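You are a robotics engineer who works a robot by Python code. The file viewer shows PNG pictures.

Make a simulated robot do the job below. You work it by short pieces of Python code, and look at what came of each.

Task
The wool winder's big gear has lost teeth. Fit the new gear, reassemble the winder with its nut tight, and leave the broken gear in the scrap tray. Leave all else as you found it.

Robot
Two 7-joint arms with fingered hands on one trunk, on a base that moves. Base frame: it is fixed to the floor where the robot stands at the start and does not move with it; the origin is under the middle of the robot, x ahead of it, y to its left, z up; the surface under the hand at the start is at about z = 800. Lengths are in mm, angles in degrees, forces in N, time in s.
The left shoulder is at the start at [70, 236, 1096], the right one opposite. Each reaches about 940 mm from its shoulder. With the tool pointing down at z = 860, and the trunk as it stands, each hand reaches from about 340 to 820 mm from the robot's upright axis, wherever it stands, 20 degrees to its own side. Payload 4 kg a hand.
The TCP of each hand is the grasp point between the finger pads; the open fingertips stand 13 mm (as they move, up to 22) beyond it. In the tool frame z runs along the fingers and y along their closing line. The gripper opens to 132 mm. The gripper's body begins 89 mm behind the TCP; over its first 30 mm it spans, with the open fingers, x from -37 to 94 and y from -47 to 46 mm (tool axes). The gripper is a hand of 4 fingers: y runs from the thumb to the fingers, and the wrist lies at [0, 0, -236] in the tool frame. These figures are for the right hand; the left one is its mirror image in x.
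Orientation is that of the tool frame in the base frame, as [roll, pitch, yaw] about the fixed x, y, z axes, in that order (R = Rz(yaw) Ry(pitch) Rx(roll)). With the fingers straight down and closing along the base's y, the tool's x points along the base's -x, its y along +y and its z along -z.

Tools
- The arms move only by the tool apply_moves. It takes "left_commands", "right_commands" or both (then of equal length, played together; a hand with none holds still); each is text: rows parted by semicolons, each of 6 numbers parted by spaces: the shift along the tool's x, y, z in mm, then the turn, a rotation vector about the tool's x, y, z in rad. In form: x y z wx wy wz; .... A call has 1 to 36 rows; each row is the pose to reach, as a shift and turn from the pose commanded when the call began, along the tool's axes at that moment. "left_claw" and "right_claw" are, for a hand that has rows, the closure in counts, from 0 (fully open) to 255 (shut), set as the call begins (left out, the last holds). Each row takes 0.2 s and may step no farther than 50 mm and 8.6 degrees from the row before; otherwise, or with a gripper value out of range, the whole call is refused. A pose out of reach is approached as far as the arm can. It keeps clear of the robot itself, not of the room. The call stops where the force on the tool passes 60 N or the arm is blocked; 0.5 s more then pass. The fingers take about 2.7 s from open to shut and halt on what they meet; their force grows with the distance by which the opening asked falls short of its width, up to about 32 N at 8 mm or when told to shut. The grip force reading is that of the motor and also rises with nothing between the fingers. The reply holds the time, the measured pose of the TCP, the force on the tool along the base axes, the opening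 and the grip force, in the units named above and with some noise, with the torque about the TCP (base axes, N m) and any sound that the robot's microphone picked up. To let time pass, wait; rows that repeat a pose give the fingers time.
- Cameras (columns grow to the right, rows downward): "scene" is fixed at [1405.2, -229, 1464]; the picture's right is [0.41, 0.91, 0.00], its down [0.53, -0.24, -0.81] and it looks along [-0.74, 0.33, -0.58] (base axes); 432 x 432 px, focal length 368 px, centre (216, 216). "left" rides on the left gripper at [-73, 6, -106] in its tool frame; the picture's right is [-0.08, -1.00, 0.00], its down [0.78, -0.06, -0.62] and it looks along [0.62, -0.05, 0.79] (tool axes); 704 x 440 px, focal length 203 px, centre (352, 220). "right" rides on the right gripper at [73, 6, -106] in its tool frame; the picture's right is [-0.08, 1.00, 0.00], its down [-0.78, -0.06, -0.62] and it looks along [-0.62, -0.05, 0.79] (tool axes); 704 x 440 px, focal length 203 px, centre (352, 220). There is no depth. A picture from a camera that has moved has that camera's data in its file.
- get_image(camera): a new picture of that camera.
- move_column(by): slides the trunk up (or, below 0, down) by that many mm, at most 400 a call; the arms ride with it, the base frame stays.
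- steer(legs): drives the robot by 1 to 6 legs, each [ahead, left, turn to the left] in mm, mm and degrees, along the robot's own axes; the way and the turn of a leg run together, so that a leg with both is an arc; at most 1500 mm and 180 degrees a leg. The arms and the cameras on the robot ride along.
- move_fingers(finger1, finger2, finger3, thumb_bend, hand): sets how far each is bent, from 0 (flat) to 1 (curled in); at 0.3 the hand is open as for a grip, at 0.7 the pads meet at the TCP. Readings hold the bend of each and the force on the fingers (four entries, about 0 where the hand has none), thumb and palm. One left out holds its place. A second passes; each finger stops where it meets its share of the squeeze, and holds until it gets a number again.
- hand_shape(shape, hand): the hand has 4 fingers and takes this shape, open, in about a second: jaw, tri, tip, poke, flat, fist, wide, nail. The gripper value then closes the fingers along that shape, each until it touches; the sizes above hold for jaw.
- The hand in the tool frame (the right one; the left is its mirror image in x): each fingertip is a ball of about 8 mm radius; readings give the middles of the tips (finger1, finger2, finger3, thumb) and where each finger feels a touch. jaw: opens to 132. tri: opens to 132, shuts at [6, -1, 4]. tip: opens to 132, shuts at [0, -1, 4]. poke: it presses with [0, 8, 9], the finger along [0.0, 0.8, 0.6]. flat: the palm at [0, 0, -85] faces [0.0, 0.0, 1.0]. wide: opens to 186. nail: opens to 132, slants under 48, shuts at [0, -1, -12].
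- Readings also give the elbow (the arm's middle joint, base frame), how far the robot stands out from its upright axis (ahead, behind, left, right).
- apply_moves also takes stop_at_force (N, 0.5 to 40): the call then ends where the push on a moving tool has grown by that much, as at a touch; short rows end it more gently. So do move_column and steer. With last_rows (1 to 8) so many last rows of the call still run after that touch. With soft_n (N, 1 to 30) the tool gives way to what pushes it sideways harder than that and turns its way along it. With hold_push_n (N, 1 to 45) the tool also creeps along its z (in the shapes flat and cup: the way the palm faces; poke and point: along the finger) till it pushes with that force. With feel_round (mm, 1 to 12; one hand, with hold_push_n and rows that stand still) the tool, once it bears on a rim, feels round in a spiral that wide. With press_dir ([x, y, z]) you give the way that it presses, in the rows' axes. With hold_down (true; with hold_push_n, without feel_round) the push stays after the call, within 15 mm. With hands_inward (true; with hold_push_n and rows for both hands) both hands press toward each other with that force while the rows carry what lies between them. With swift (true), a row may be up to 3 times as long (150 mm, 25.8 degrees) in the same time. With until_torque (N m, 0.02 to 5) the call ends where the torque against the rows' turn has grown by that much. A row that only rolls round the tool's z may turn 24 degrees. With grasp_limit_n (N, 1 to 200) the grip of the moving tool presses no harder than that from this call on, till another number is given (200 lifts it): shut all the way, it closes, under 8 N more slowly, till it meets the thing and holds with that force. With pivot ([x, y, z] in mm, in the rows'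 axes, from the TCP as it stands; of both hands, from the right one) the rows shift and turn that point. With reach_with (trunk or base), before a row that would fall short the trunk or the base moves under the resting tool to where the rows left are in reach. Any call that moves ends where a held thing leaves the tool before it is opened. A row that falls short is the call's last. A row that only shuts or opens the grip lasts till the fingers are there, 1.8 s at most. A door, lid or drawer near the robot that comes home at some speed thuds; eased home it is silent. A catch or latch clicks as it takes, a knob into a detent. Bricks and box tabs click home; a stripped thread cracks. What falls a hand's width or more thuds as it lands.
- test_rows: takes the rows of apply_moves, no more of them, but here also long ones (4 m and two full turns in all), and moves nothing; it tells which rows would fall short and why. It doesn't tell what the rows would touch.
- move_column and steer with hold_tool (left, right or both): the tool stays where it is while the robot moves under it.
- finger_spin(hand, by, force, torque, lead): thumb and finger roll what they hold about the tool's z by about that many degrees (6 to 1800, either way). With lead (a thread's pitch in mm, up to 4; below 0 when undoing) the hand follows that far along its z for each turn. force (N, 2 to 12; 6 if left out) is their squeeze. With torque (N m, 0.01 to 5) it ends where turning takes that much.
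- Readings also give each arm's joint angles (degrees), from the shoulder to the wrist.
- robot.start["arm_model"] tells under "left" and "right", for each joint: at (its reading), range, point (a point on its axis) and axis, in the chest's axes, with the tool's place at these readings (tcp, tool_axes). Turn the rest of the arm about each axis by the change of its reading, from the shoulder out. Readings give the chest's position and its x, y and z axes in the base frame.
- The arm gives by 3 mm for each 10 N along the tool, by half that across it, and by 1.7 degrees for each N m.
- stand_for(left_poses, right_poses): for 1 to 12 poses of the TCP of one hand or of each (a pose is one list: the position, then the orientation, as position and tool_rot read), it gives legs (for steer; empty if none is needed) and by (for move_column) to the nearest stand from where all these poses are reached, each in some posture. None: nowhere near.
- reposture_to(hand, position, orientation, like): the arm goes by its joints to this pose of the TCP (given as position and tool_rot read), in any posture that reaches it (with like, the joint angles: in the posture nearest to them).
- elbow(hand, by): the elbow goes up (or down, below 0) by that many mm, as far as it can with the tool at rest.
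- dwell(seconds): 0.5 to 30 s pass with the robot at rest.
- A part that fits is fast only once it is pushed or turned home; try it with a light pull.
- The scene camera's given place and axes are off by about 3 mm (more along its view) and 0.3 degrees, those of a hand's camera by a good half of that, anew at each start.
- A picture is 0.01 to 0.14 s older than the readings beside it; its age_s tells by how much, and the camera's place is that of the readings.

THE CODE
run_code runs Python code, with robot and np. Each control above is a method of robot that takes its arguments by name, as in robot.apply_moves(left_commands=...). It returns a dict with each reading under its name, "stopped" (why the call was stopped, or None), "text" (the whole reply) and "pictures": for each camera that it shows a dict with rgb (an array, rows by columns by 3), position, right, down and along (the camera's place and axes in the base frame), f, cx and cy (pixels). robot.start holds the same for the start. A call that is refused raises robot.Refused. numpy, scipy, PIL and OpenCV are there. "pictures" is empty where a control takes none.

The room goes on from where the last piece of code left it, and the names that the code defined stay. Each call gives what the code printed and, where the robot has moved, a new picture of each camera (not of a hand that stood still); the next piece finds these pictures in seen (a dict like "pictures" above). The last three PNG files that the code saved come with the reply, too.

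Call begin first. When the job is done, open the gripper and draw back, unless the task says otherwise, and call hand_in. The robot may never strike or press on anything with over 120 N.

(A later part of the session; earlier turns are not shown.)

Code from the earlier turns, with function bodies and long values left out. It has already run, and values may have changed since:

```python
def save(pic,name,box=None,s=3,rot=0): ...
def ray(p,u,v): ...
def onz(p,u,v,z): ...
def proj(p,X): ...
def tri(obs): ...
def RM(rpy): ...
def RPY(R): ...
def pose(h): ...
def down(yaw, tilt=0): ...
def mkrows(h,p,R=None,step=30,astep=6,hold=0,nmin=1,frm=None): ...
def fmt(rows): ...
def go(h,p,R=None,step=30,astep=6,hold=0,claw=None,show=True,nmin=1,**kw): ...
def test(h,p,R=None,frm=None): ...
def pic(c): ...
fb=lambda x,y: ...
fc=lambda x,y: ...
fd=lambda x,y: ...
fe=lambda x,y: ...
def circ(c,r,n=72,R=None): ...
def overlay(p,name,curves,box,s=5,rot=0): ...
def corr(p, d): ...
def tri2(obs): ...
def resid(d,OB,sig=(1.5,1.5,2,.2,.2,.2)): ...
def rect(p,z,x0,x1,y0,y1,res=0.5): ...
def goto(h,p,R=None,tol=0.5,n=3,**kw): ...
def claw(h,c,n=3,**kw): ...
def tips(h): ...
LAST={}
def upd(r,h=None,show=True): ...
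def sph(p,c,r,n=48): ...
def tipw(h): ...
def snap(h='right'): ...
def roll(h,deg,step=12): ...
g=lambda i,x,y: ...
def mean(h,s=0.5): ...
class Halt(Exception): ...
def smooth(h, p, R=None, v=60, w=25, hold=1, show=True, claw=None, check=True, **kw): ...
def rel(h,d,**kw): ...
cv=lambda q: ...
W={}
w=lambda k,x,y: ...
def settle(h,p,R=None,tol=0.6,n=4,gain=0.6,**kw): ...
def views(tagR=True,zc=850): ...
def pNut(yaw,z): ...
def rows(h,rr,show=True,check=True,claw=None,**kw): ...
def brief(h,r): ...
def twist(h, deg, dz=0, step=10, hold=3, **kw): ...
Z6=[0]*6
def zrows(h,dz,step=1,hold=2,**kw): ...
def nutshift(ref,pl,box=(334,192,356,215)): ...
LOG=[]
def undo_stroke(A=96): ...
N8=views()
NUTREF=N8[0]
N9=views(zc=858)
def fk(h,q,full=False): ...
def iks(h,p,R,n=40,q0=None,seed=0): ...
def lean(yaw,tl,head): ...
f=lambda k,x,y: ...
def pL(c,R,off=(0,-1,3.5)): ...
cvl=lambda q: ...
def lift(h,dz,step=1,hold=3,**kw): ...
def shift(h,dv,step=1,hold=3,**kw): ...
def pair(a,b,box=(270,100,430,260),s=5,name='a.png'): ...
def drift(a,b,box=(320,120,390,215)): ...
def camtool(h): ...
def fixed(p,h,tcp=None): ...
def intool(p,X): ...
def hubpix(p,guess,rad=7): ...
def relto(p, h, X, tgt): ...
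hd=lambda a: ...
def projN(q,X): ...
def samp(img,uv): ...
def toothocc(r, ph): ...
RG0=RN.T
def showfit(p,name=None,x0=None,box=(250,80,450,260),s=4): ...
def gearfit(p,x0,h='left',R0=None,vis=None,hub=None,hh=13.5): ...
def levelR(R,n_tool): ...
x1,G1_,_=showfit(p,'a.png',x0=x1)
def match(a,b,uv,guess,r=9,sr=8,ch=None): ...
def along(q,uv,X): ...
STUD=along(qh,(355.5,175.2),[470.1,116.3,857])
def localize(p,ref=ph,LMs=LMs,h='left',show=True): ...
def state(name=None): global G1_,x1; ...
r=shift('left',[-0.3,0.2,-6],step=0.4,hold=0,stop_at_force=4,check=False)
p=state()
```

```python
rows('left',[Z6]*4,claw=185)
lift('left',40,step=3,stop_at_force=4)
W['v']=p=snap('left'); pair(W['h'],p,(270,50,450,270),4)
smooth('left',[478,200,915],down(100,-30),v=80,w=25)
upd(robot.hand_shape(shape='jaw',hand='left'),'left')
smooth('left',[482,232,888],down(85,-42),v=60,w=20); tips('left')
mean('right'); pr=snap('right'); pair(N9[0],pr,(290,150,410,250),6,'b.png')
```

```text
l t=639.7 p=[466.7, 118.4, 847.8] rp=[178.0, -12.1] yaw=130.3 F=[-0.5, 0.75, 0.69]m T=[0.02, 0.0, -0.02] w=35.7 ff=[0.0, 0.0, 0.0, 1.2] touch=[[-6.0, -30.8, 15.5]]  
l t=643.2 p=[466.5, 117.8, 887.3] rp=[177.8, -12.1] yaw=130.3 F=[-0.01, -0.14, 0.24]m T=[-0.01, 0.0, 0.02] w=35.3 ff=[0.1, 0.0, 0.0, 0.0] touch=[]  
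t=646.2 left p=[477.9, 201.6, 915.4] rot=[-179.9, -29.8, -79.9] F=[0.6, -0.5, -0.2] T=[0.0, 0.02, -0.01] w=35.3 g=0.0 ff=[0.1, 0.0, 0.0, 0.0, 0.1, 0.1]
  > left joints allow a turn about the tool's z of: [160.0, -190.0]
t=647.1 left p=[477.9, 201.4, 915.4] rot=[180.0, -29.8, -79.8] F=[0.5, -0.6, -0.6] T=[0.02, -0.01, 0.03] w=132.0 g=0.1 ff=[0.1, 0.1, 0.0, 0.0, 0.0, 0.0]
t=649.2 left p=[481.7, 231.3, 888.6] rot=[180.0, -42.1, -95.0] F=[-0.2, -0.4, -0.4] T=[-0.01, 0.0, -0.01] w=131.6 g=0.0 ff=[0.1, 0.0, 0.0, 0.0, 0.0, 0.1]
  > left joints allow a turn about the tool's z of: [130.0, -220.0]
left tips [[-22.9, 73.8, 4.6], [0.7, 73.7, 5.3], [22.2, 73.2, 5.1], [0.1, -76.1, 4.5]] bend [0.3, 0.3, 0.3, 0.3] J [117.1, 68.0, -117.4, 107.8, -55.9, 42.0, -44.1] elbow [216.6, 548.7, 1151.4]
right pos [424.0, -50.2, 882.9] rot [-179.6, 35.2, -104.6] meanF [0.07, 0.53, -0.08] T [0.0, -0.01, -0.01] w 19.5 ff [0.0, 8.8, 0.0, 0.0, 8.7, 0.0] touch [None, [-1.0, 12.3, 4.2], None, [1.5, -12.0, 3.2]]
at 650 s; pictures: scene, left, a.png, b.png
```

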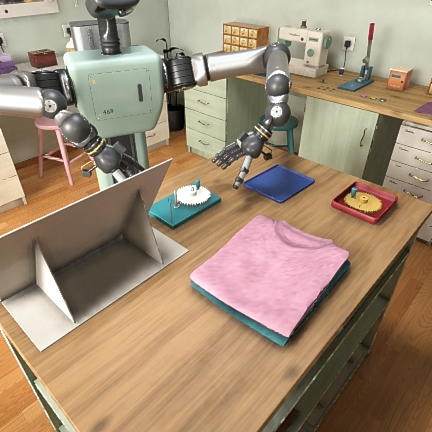

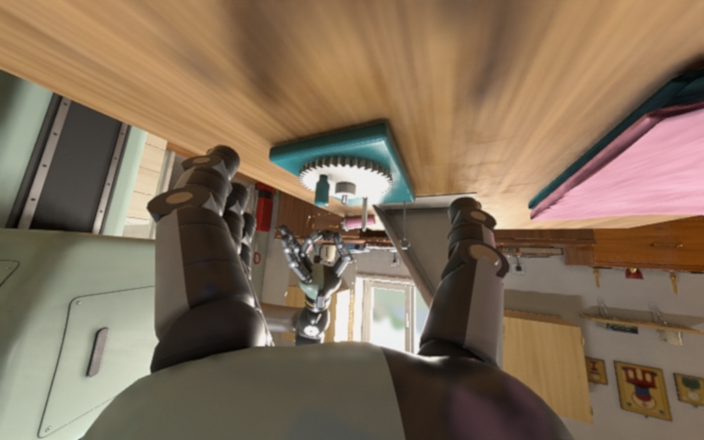

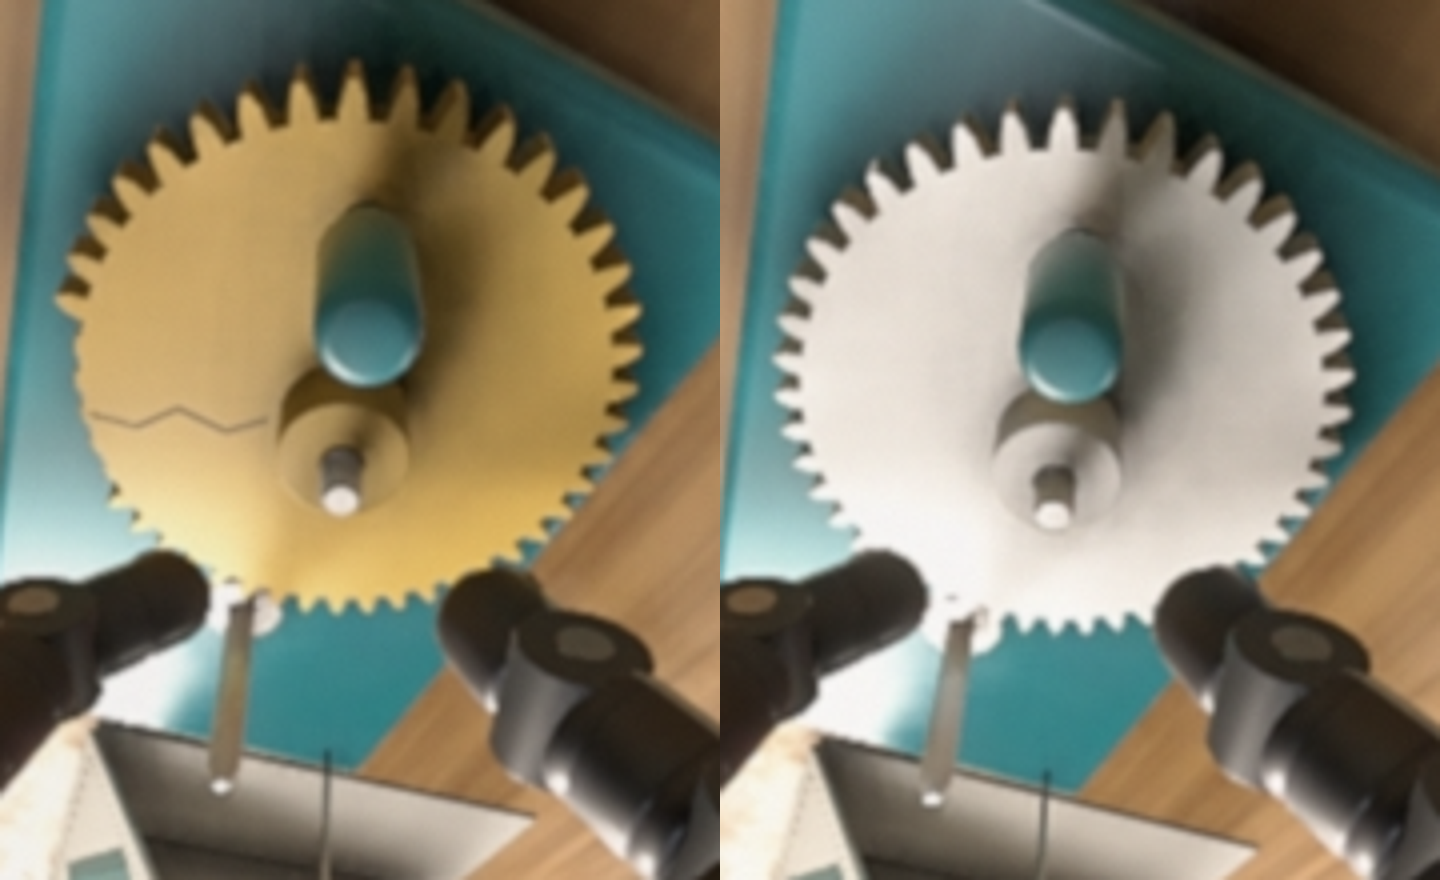

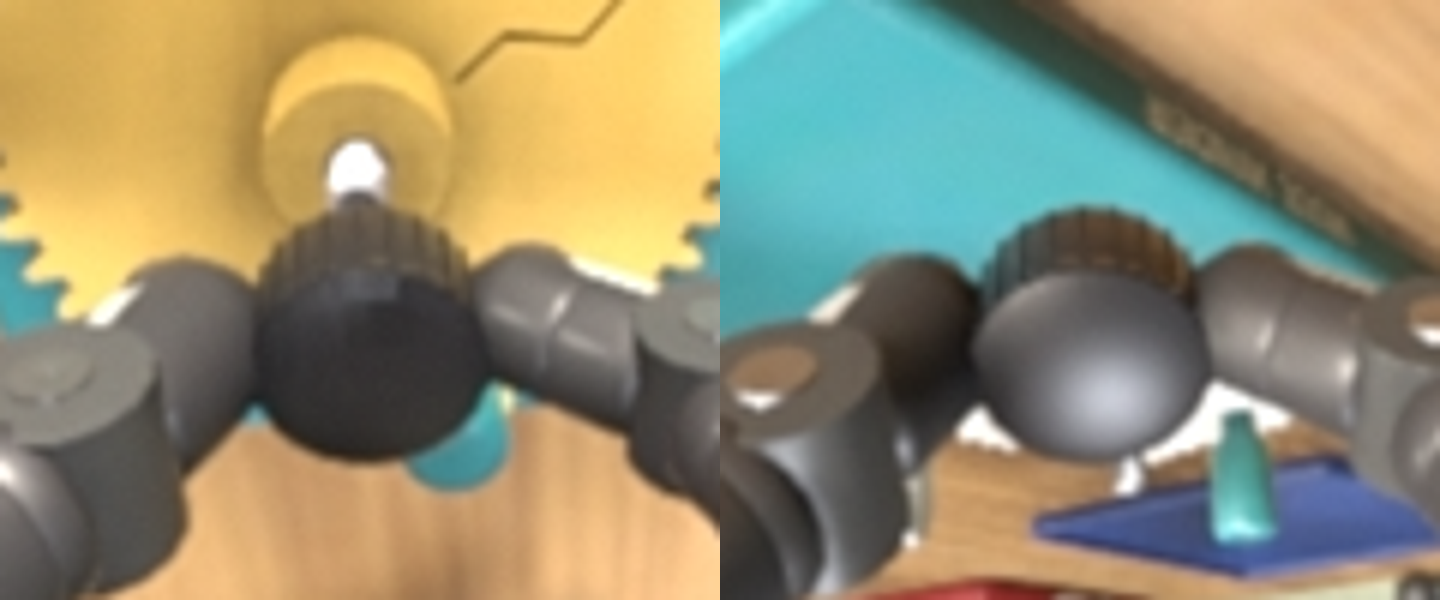

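```python
smooth('right',[440,60,905],down(105),v=45,w=14); brief('right',LAST)
smooth('right',[468.3,114.6,890.5],down(112),v=35,w=10); brief('right',LAST); tips('right')
M0=views(zc=858)
pair(N9[0],M0[0],(280,40,420,240),5,'b.png')
```

```text
t=655.6 right p=[440.9, 60.0, 906.4] rot=[179.9, 0.2, -75.3] F=[-0.1, 0.1, 0.5] T=[0.0, -0.03, -0.01] w=19.5 g=9.8 ff=[0.1, 8.7, 0.0, 0.1, 8.7, 0.0]
  > right joints allow a turn about the tool's z of: [180.0, -190.0]
r t=655.6 p=[440.9, 60.0, 906.4] rp=[179.9, 0.2] yaw=104.7 F=[-0.1, 0.1, 0.5] T=[0.0, -0.03, -0.01] w=19.5 ff=[0.1, 8.7, 0.0, 8.7] touch=[[-1.4, 12.4, 3.2], [1.0, -11.4, 2.9]]  
t=659.0 right p=[470.0, 113.7, 889.9] rot=[179.9, -0.3, -67.6] F=[0.1, -0.8, -0.5] T=[0.0, 0.02, -0.02] w=19.5 g=10.4 ff=[0.0, 8.6, 0.0, 0.1, 8.6, 0.0]
  > right joints allow a turn about the tool's z of: [190.0, -120.0]
r t=659.0 p=[470.0, 113.7, 889.9] rp=[179.9, -0.3] yaw=112.4 F=[0.1, -0.8, -0.5] T=[0.0, 0.02, -0.02] w=19.5 ff=[0.0, 8.6, 0.0, 8.6] touch=[[-1.0, 12.1, 3.7], [0.6, -13.0, 3.4]]  
right tips [[23.2, 88.6, 0.0], [0.6, 17.2, 4.7], [-23.1, 77.3, 3.8], [0.2, -18.9, 3.4]] bend [0.16, 0.65, 0.27, 0.64] J [123.8, -8.6, -111.7, 87.2, -64.6, 34.4, -15.3] elbow [359.2, -154.8, 1275.3]
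right_touch [None, [-1.0, 12.1, 3.7], None, [0.6, -13.0, 3.4]]
at 660 s; pictures: scene, right, a.png, b.png
```

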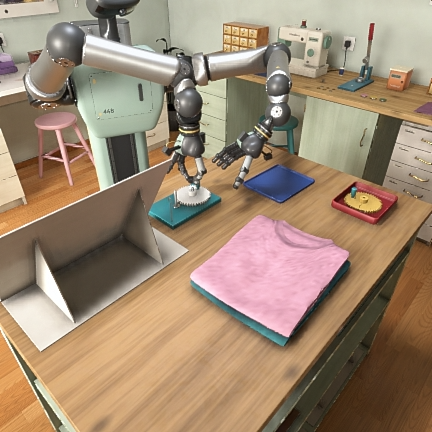

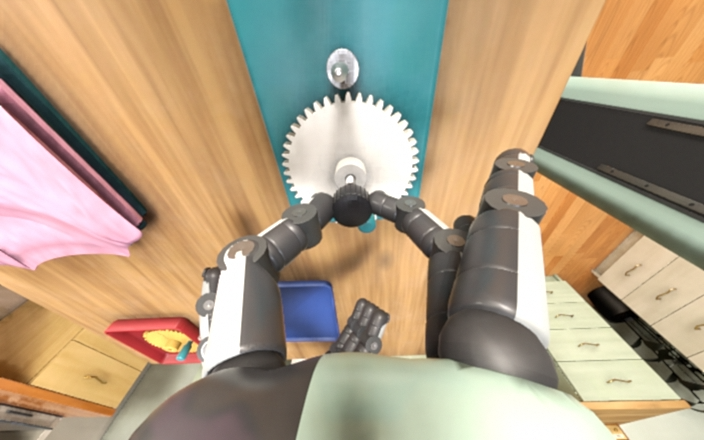

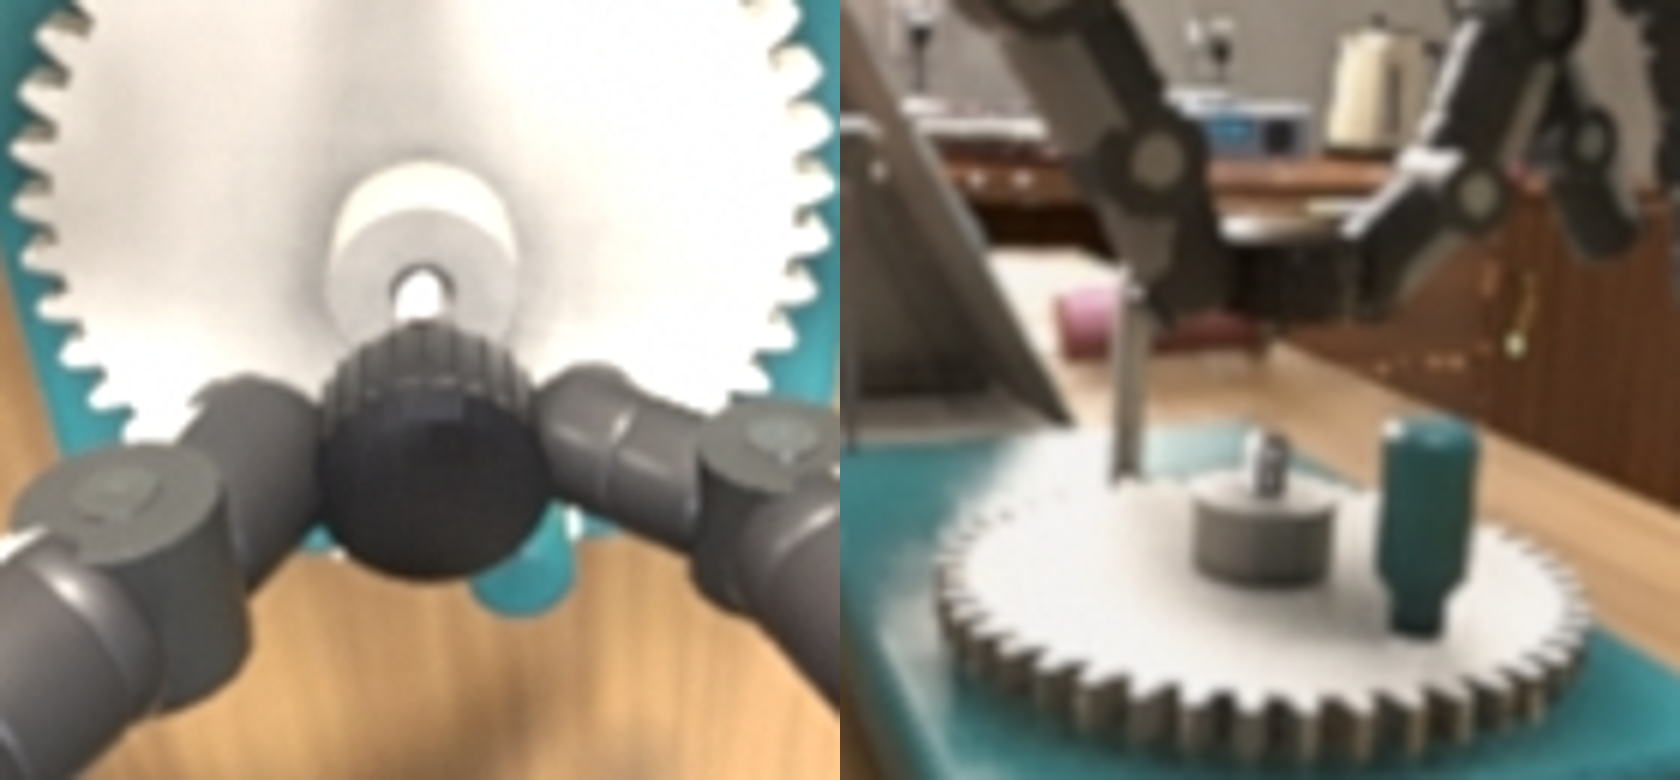

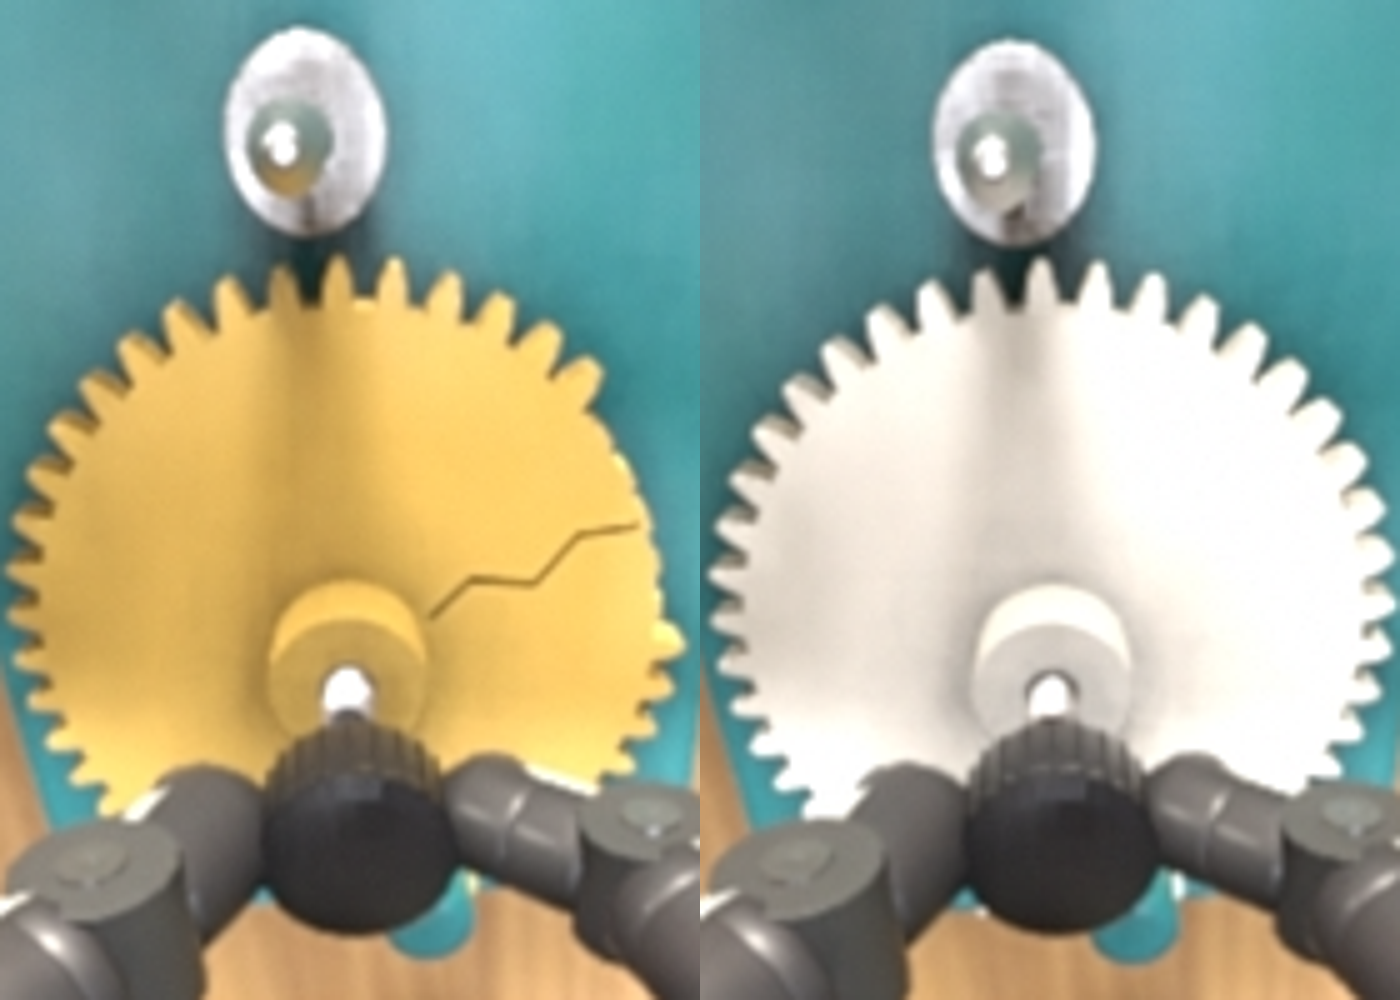

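```python
twist('right',-48.5,step=4)
zrows('right',17,step=1,stop_at_force=2.5)
M1=views(zc=850)
pair(NUTREF,M1[0],(290,140,410,240),7,'b.png')
pair(N8[1],M1[1],(315,170,375,230),12,'c.png')
```

```text
r t=663.2 p=[467.7, 113.6, 888.1] rp=[179.6, -0.1] yaw=160.5 F=[-0.19, -0.1, -0.02]m T=[-0.02, -0.01, 0.01] w=19.5 ff=[0.0, 8.7, 0.0, 8.7] touch=[[-1.4, 12.4, 4.1], [1.2, -11.6, 2.7]]  
r t=667.3 p=[466.3, 113.9, 872.8] rp=[179.6, -0.1] yaw=160.5 F=[-0.17, -0.06, -0.14]m T=[0.0, 0.04, -0.03] w=19.5 ff=[0.0, 8.7, 0.0, 8.7] touch=[[-1.6, 12.2, 3.3], [0.8, -12.1, 3.0]]
at 668 s; pictures: scene, right, a.png, b.png, c.png
```

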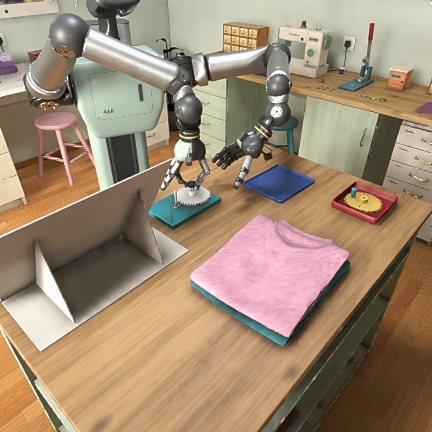

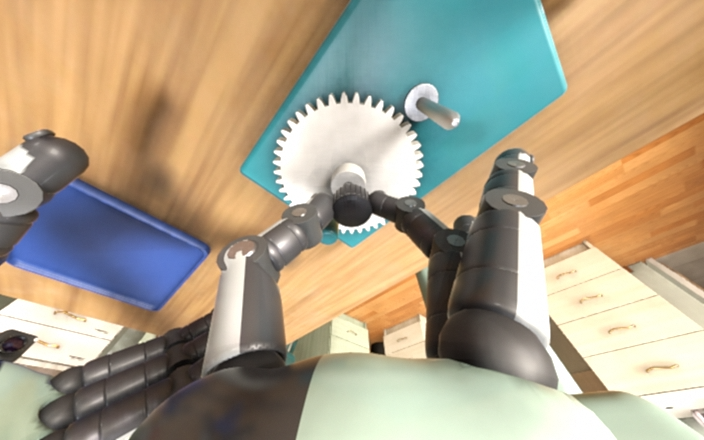

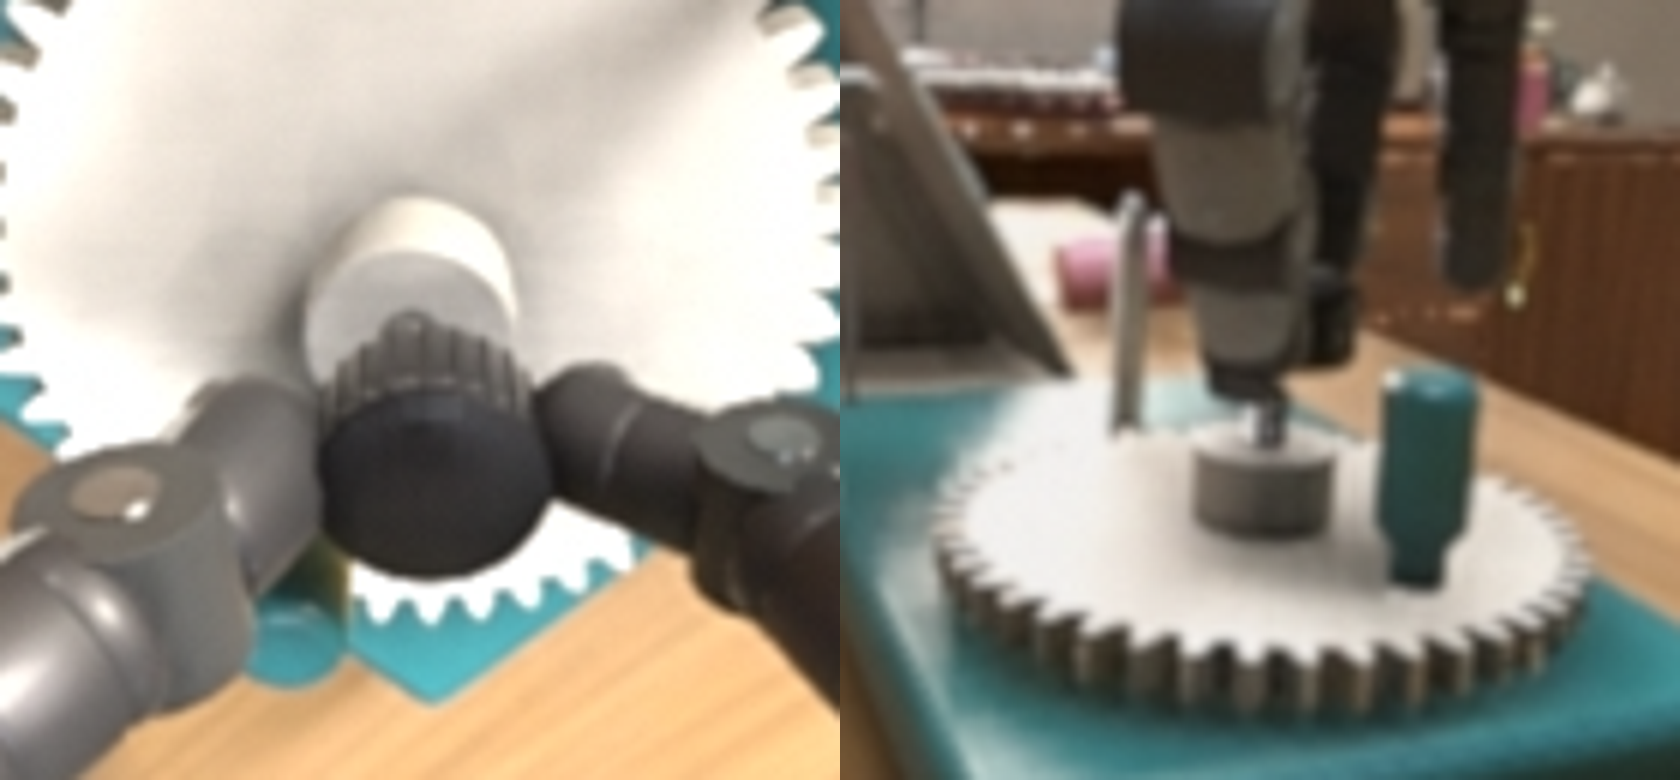

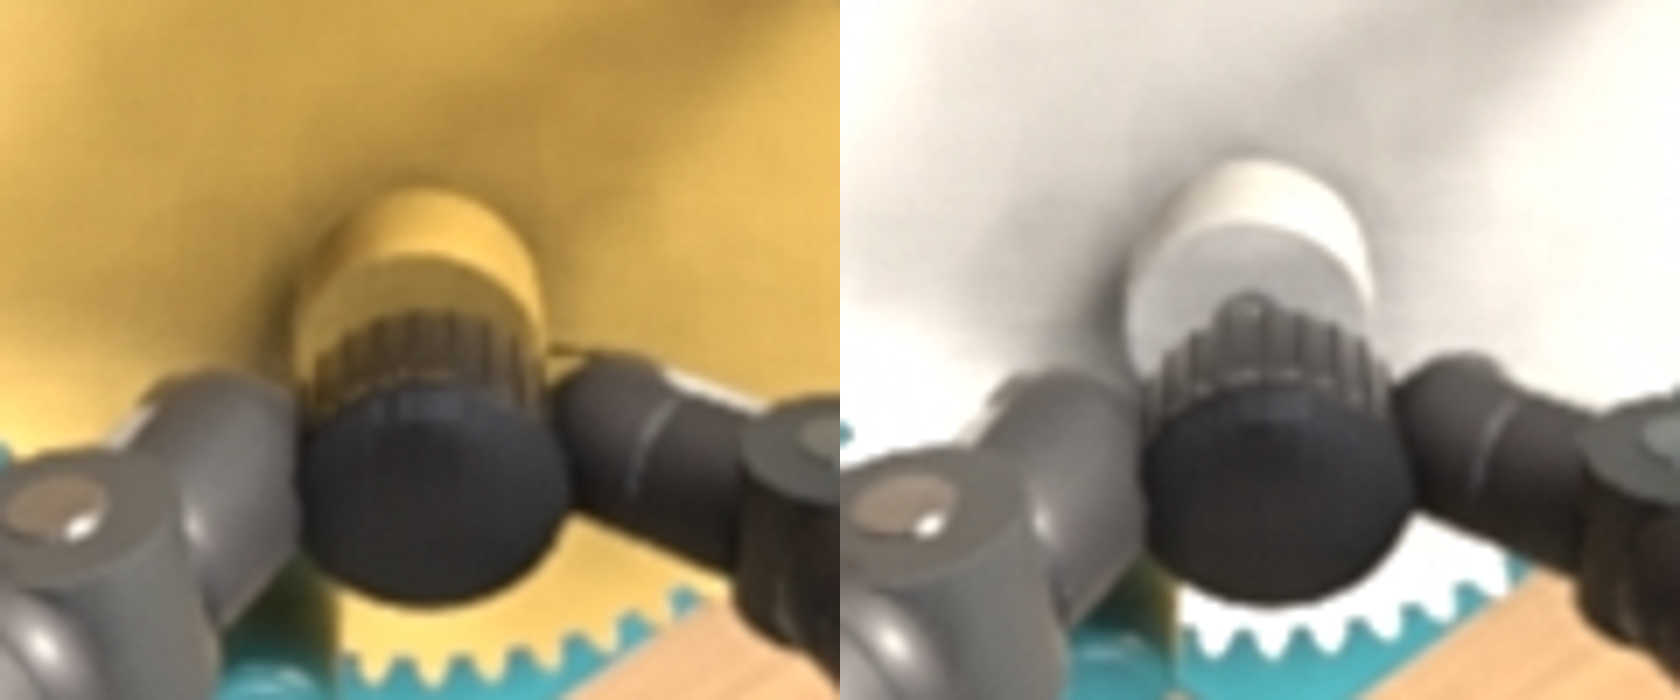

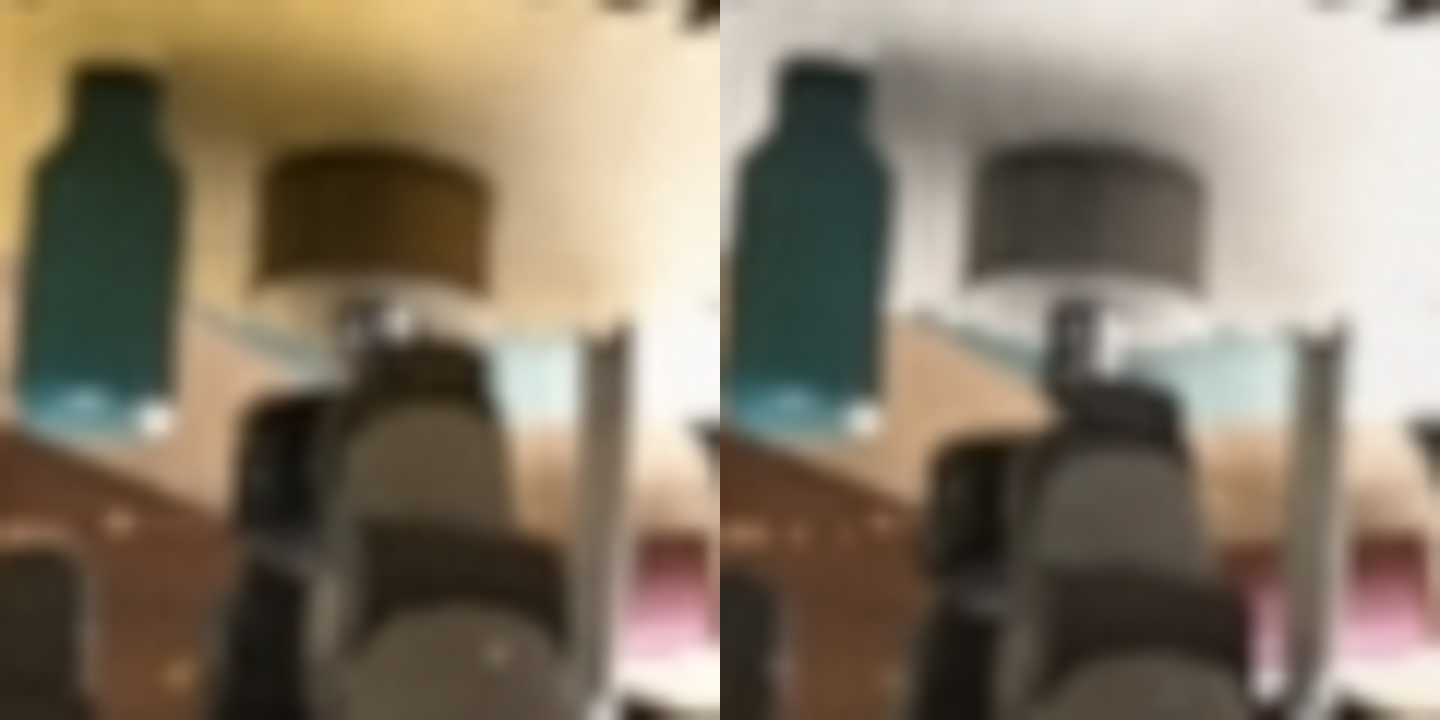

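```python
shift('right',[2.2,0.5,-2],step=0.7,stop_at_force=2.5)
M2=views(zc=850)
pair(NUTREF,M2[0],(290,140,410,240),7,'b.png')
pair(N8[1],M2[1],(315,170,375,230),12,'c.png')
```

```text
r t=670.1 p=[470.2, 114.2, 871.1] rp=[179.6, -0.1] yaw=160.5 F=[-0.08, 0.05, -0.5]m T=[0.0, -0.01, 0.01] w=19.5 ff=[0.1, 8.7, 0.1, 8.7] touch=[[-0.9, 12.5, 4.1], [1.0, -11.6, 3.0]]
at 671 s; pictures: scene, a.png, b.png, c.png
```

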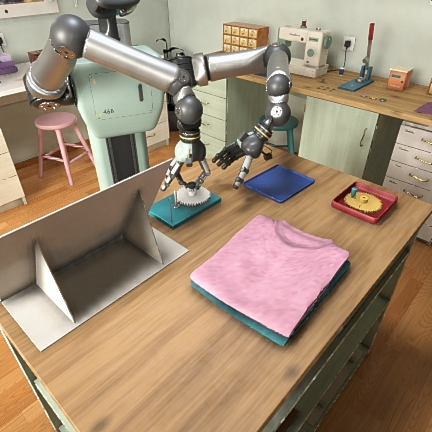

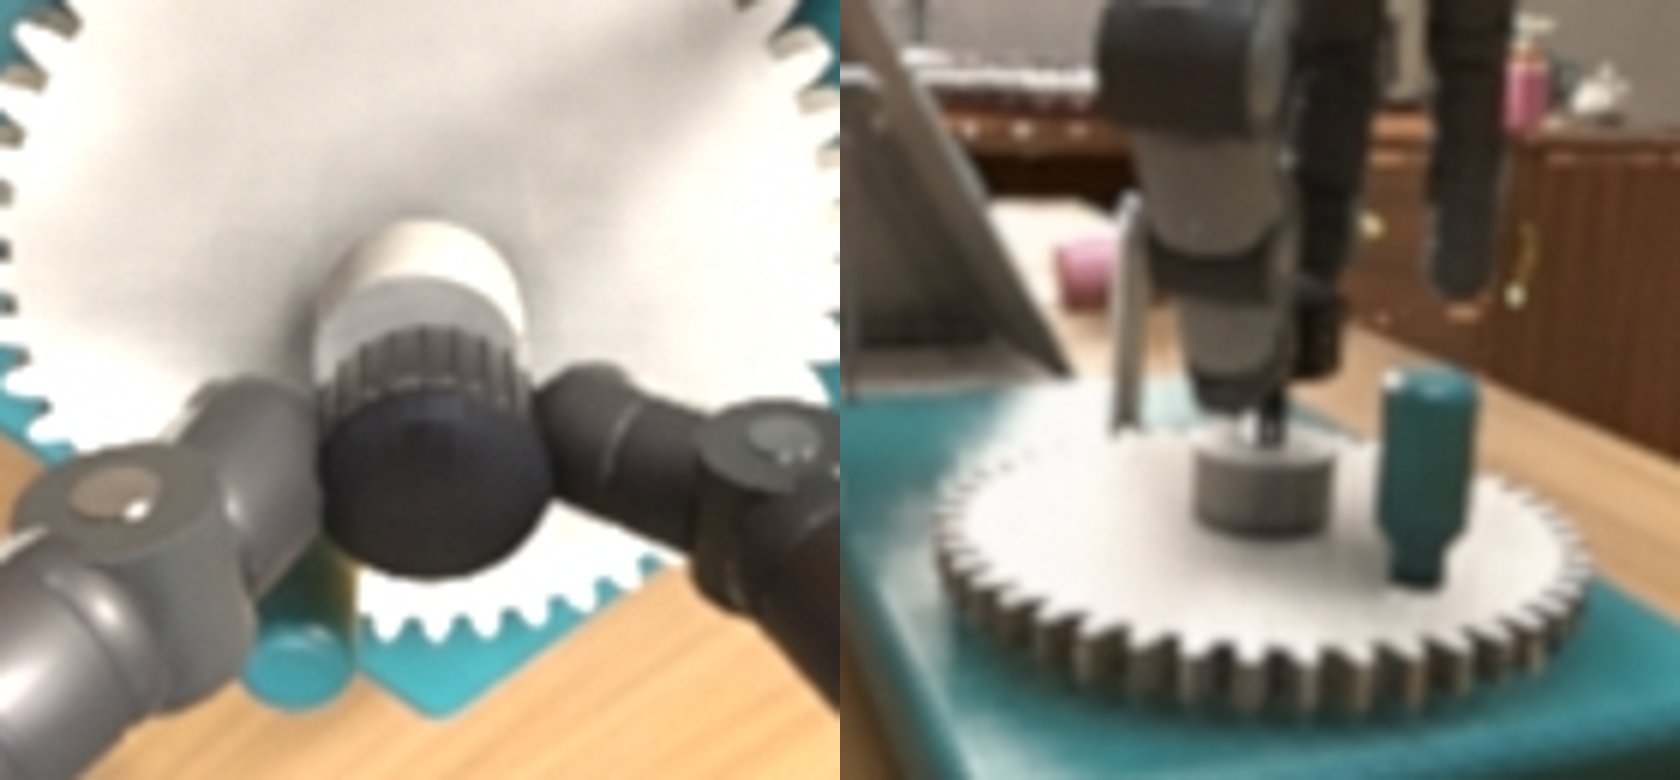

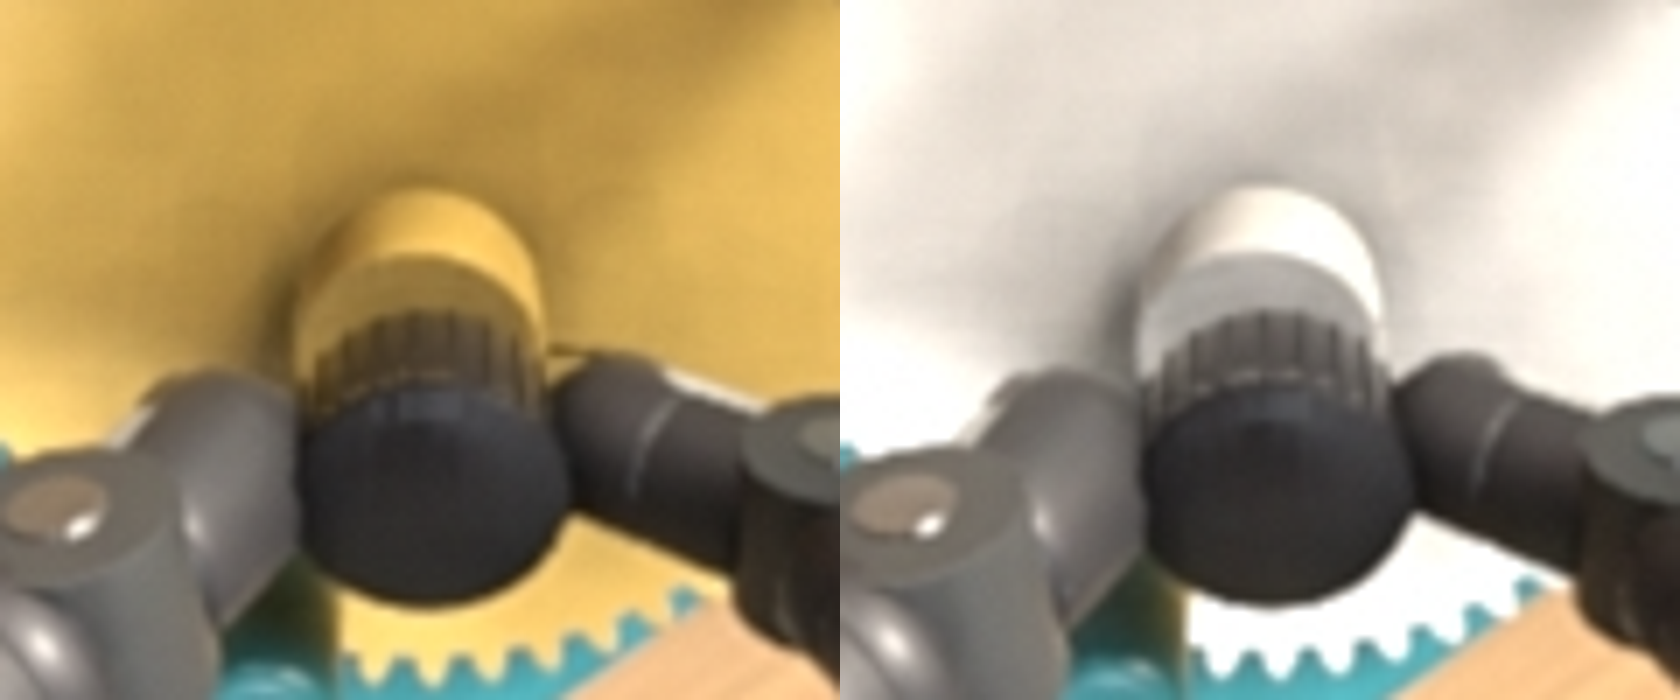

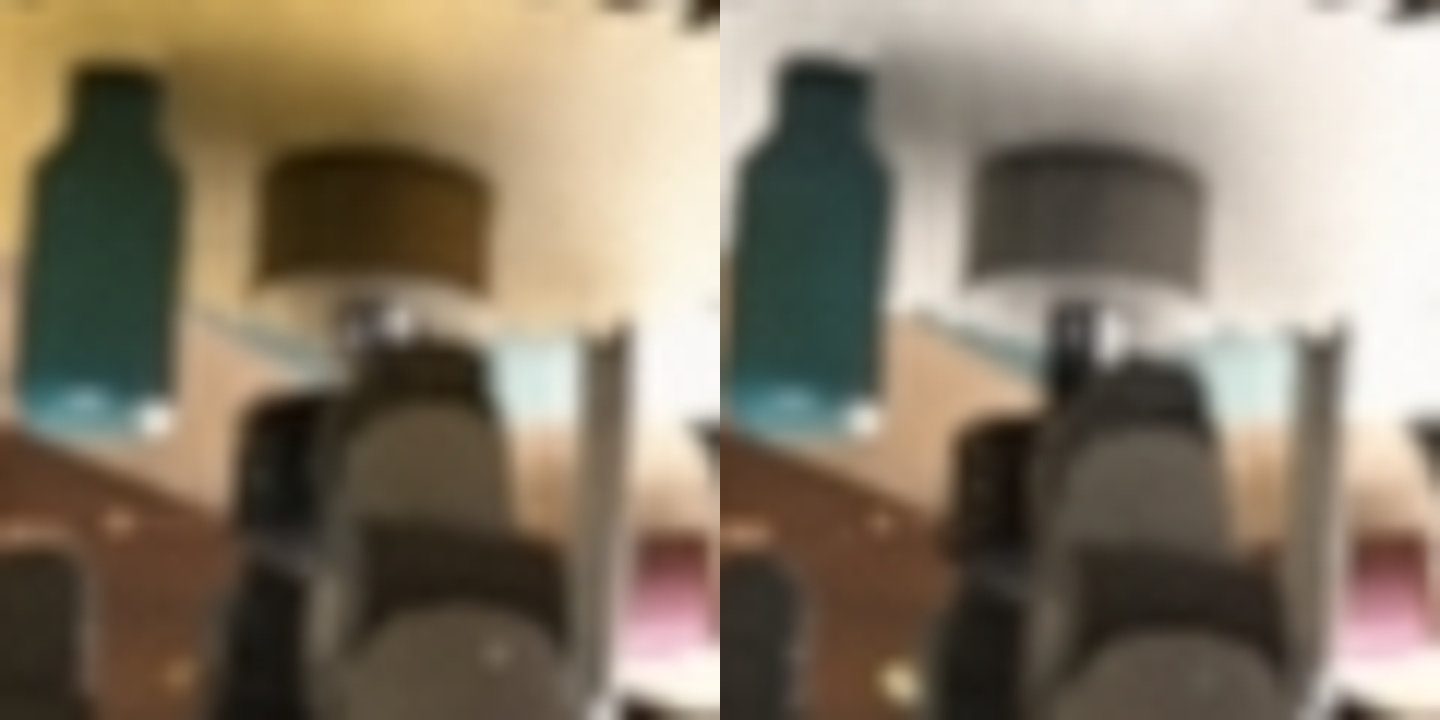

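```python
rows('right',[[-0.4,-0.2,0,0,0,0]]*3)
zrows('right',9,step=0.4,hold=0,stop_at_force=2.5,check=False); mean('right')
M3=views(zc=850)
pair(LOG[-1][2],M3[0],(290,140,410,240),7,'b.png')
pair(LOG[-1][1],M3[1],(315,170,375,230),12,'c.png')
```

```text
r t=671.8 p=[470.2, 114.1, 871.2] rp=[179.6, -0.1] yaw=160.5 F=[0.17, -0.12, -0.24]m T=[-0.01, 0.01, 0.01] w=19.5 ff=[0.1, 8.7, 0.1, 8.7] touch=[[-0.2, 12.1, 4.6], [1.6, -12.8, 3.1]]  
r t=675.4 p=[469.5, 114.4, 864.2] rp=[179.6, 0.0] yaw=160.5 F=[0.1, 3.0, 0.7] T=[0.03, 0.0, 0.01] w=18.9 ff=[0.0, 8.0, 0.1, 10.6] touch=[[-1.5, 11.0, 4.3], [1.0, -12.6, 5.0]] stopped in row 15 (right hand): the force on the tool changed by as much as was asked; the commanded pose now lies on the row's line, as far along as the tool got 
right pos [469.5, 114.4, 864.2] rot [179.6, 0.0, -19.5] meanF [0.07, 2.43, -0.38] T [0.01, 0.02, -0.01] w 18.9 ff [0.0, 8.1, 0.0, 0.1, 10.8, 0.0] touch [None, [-1.0, 10.6, 4.8], None, [0.9, -13.2, 3.9]]
at 677 s; pictures: scene, right, a.png, b.png, c.png
```

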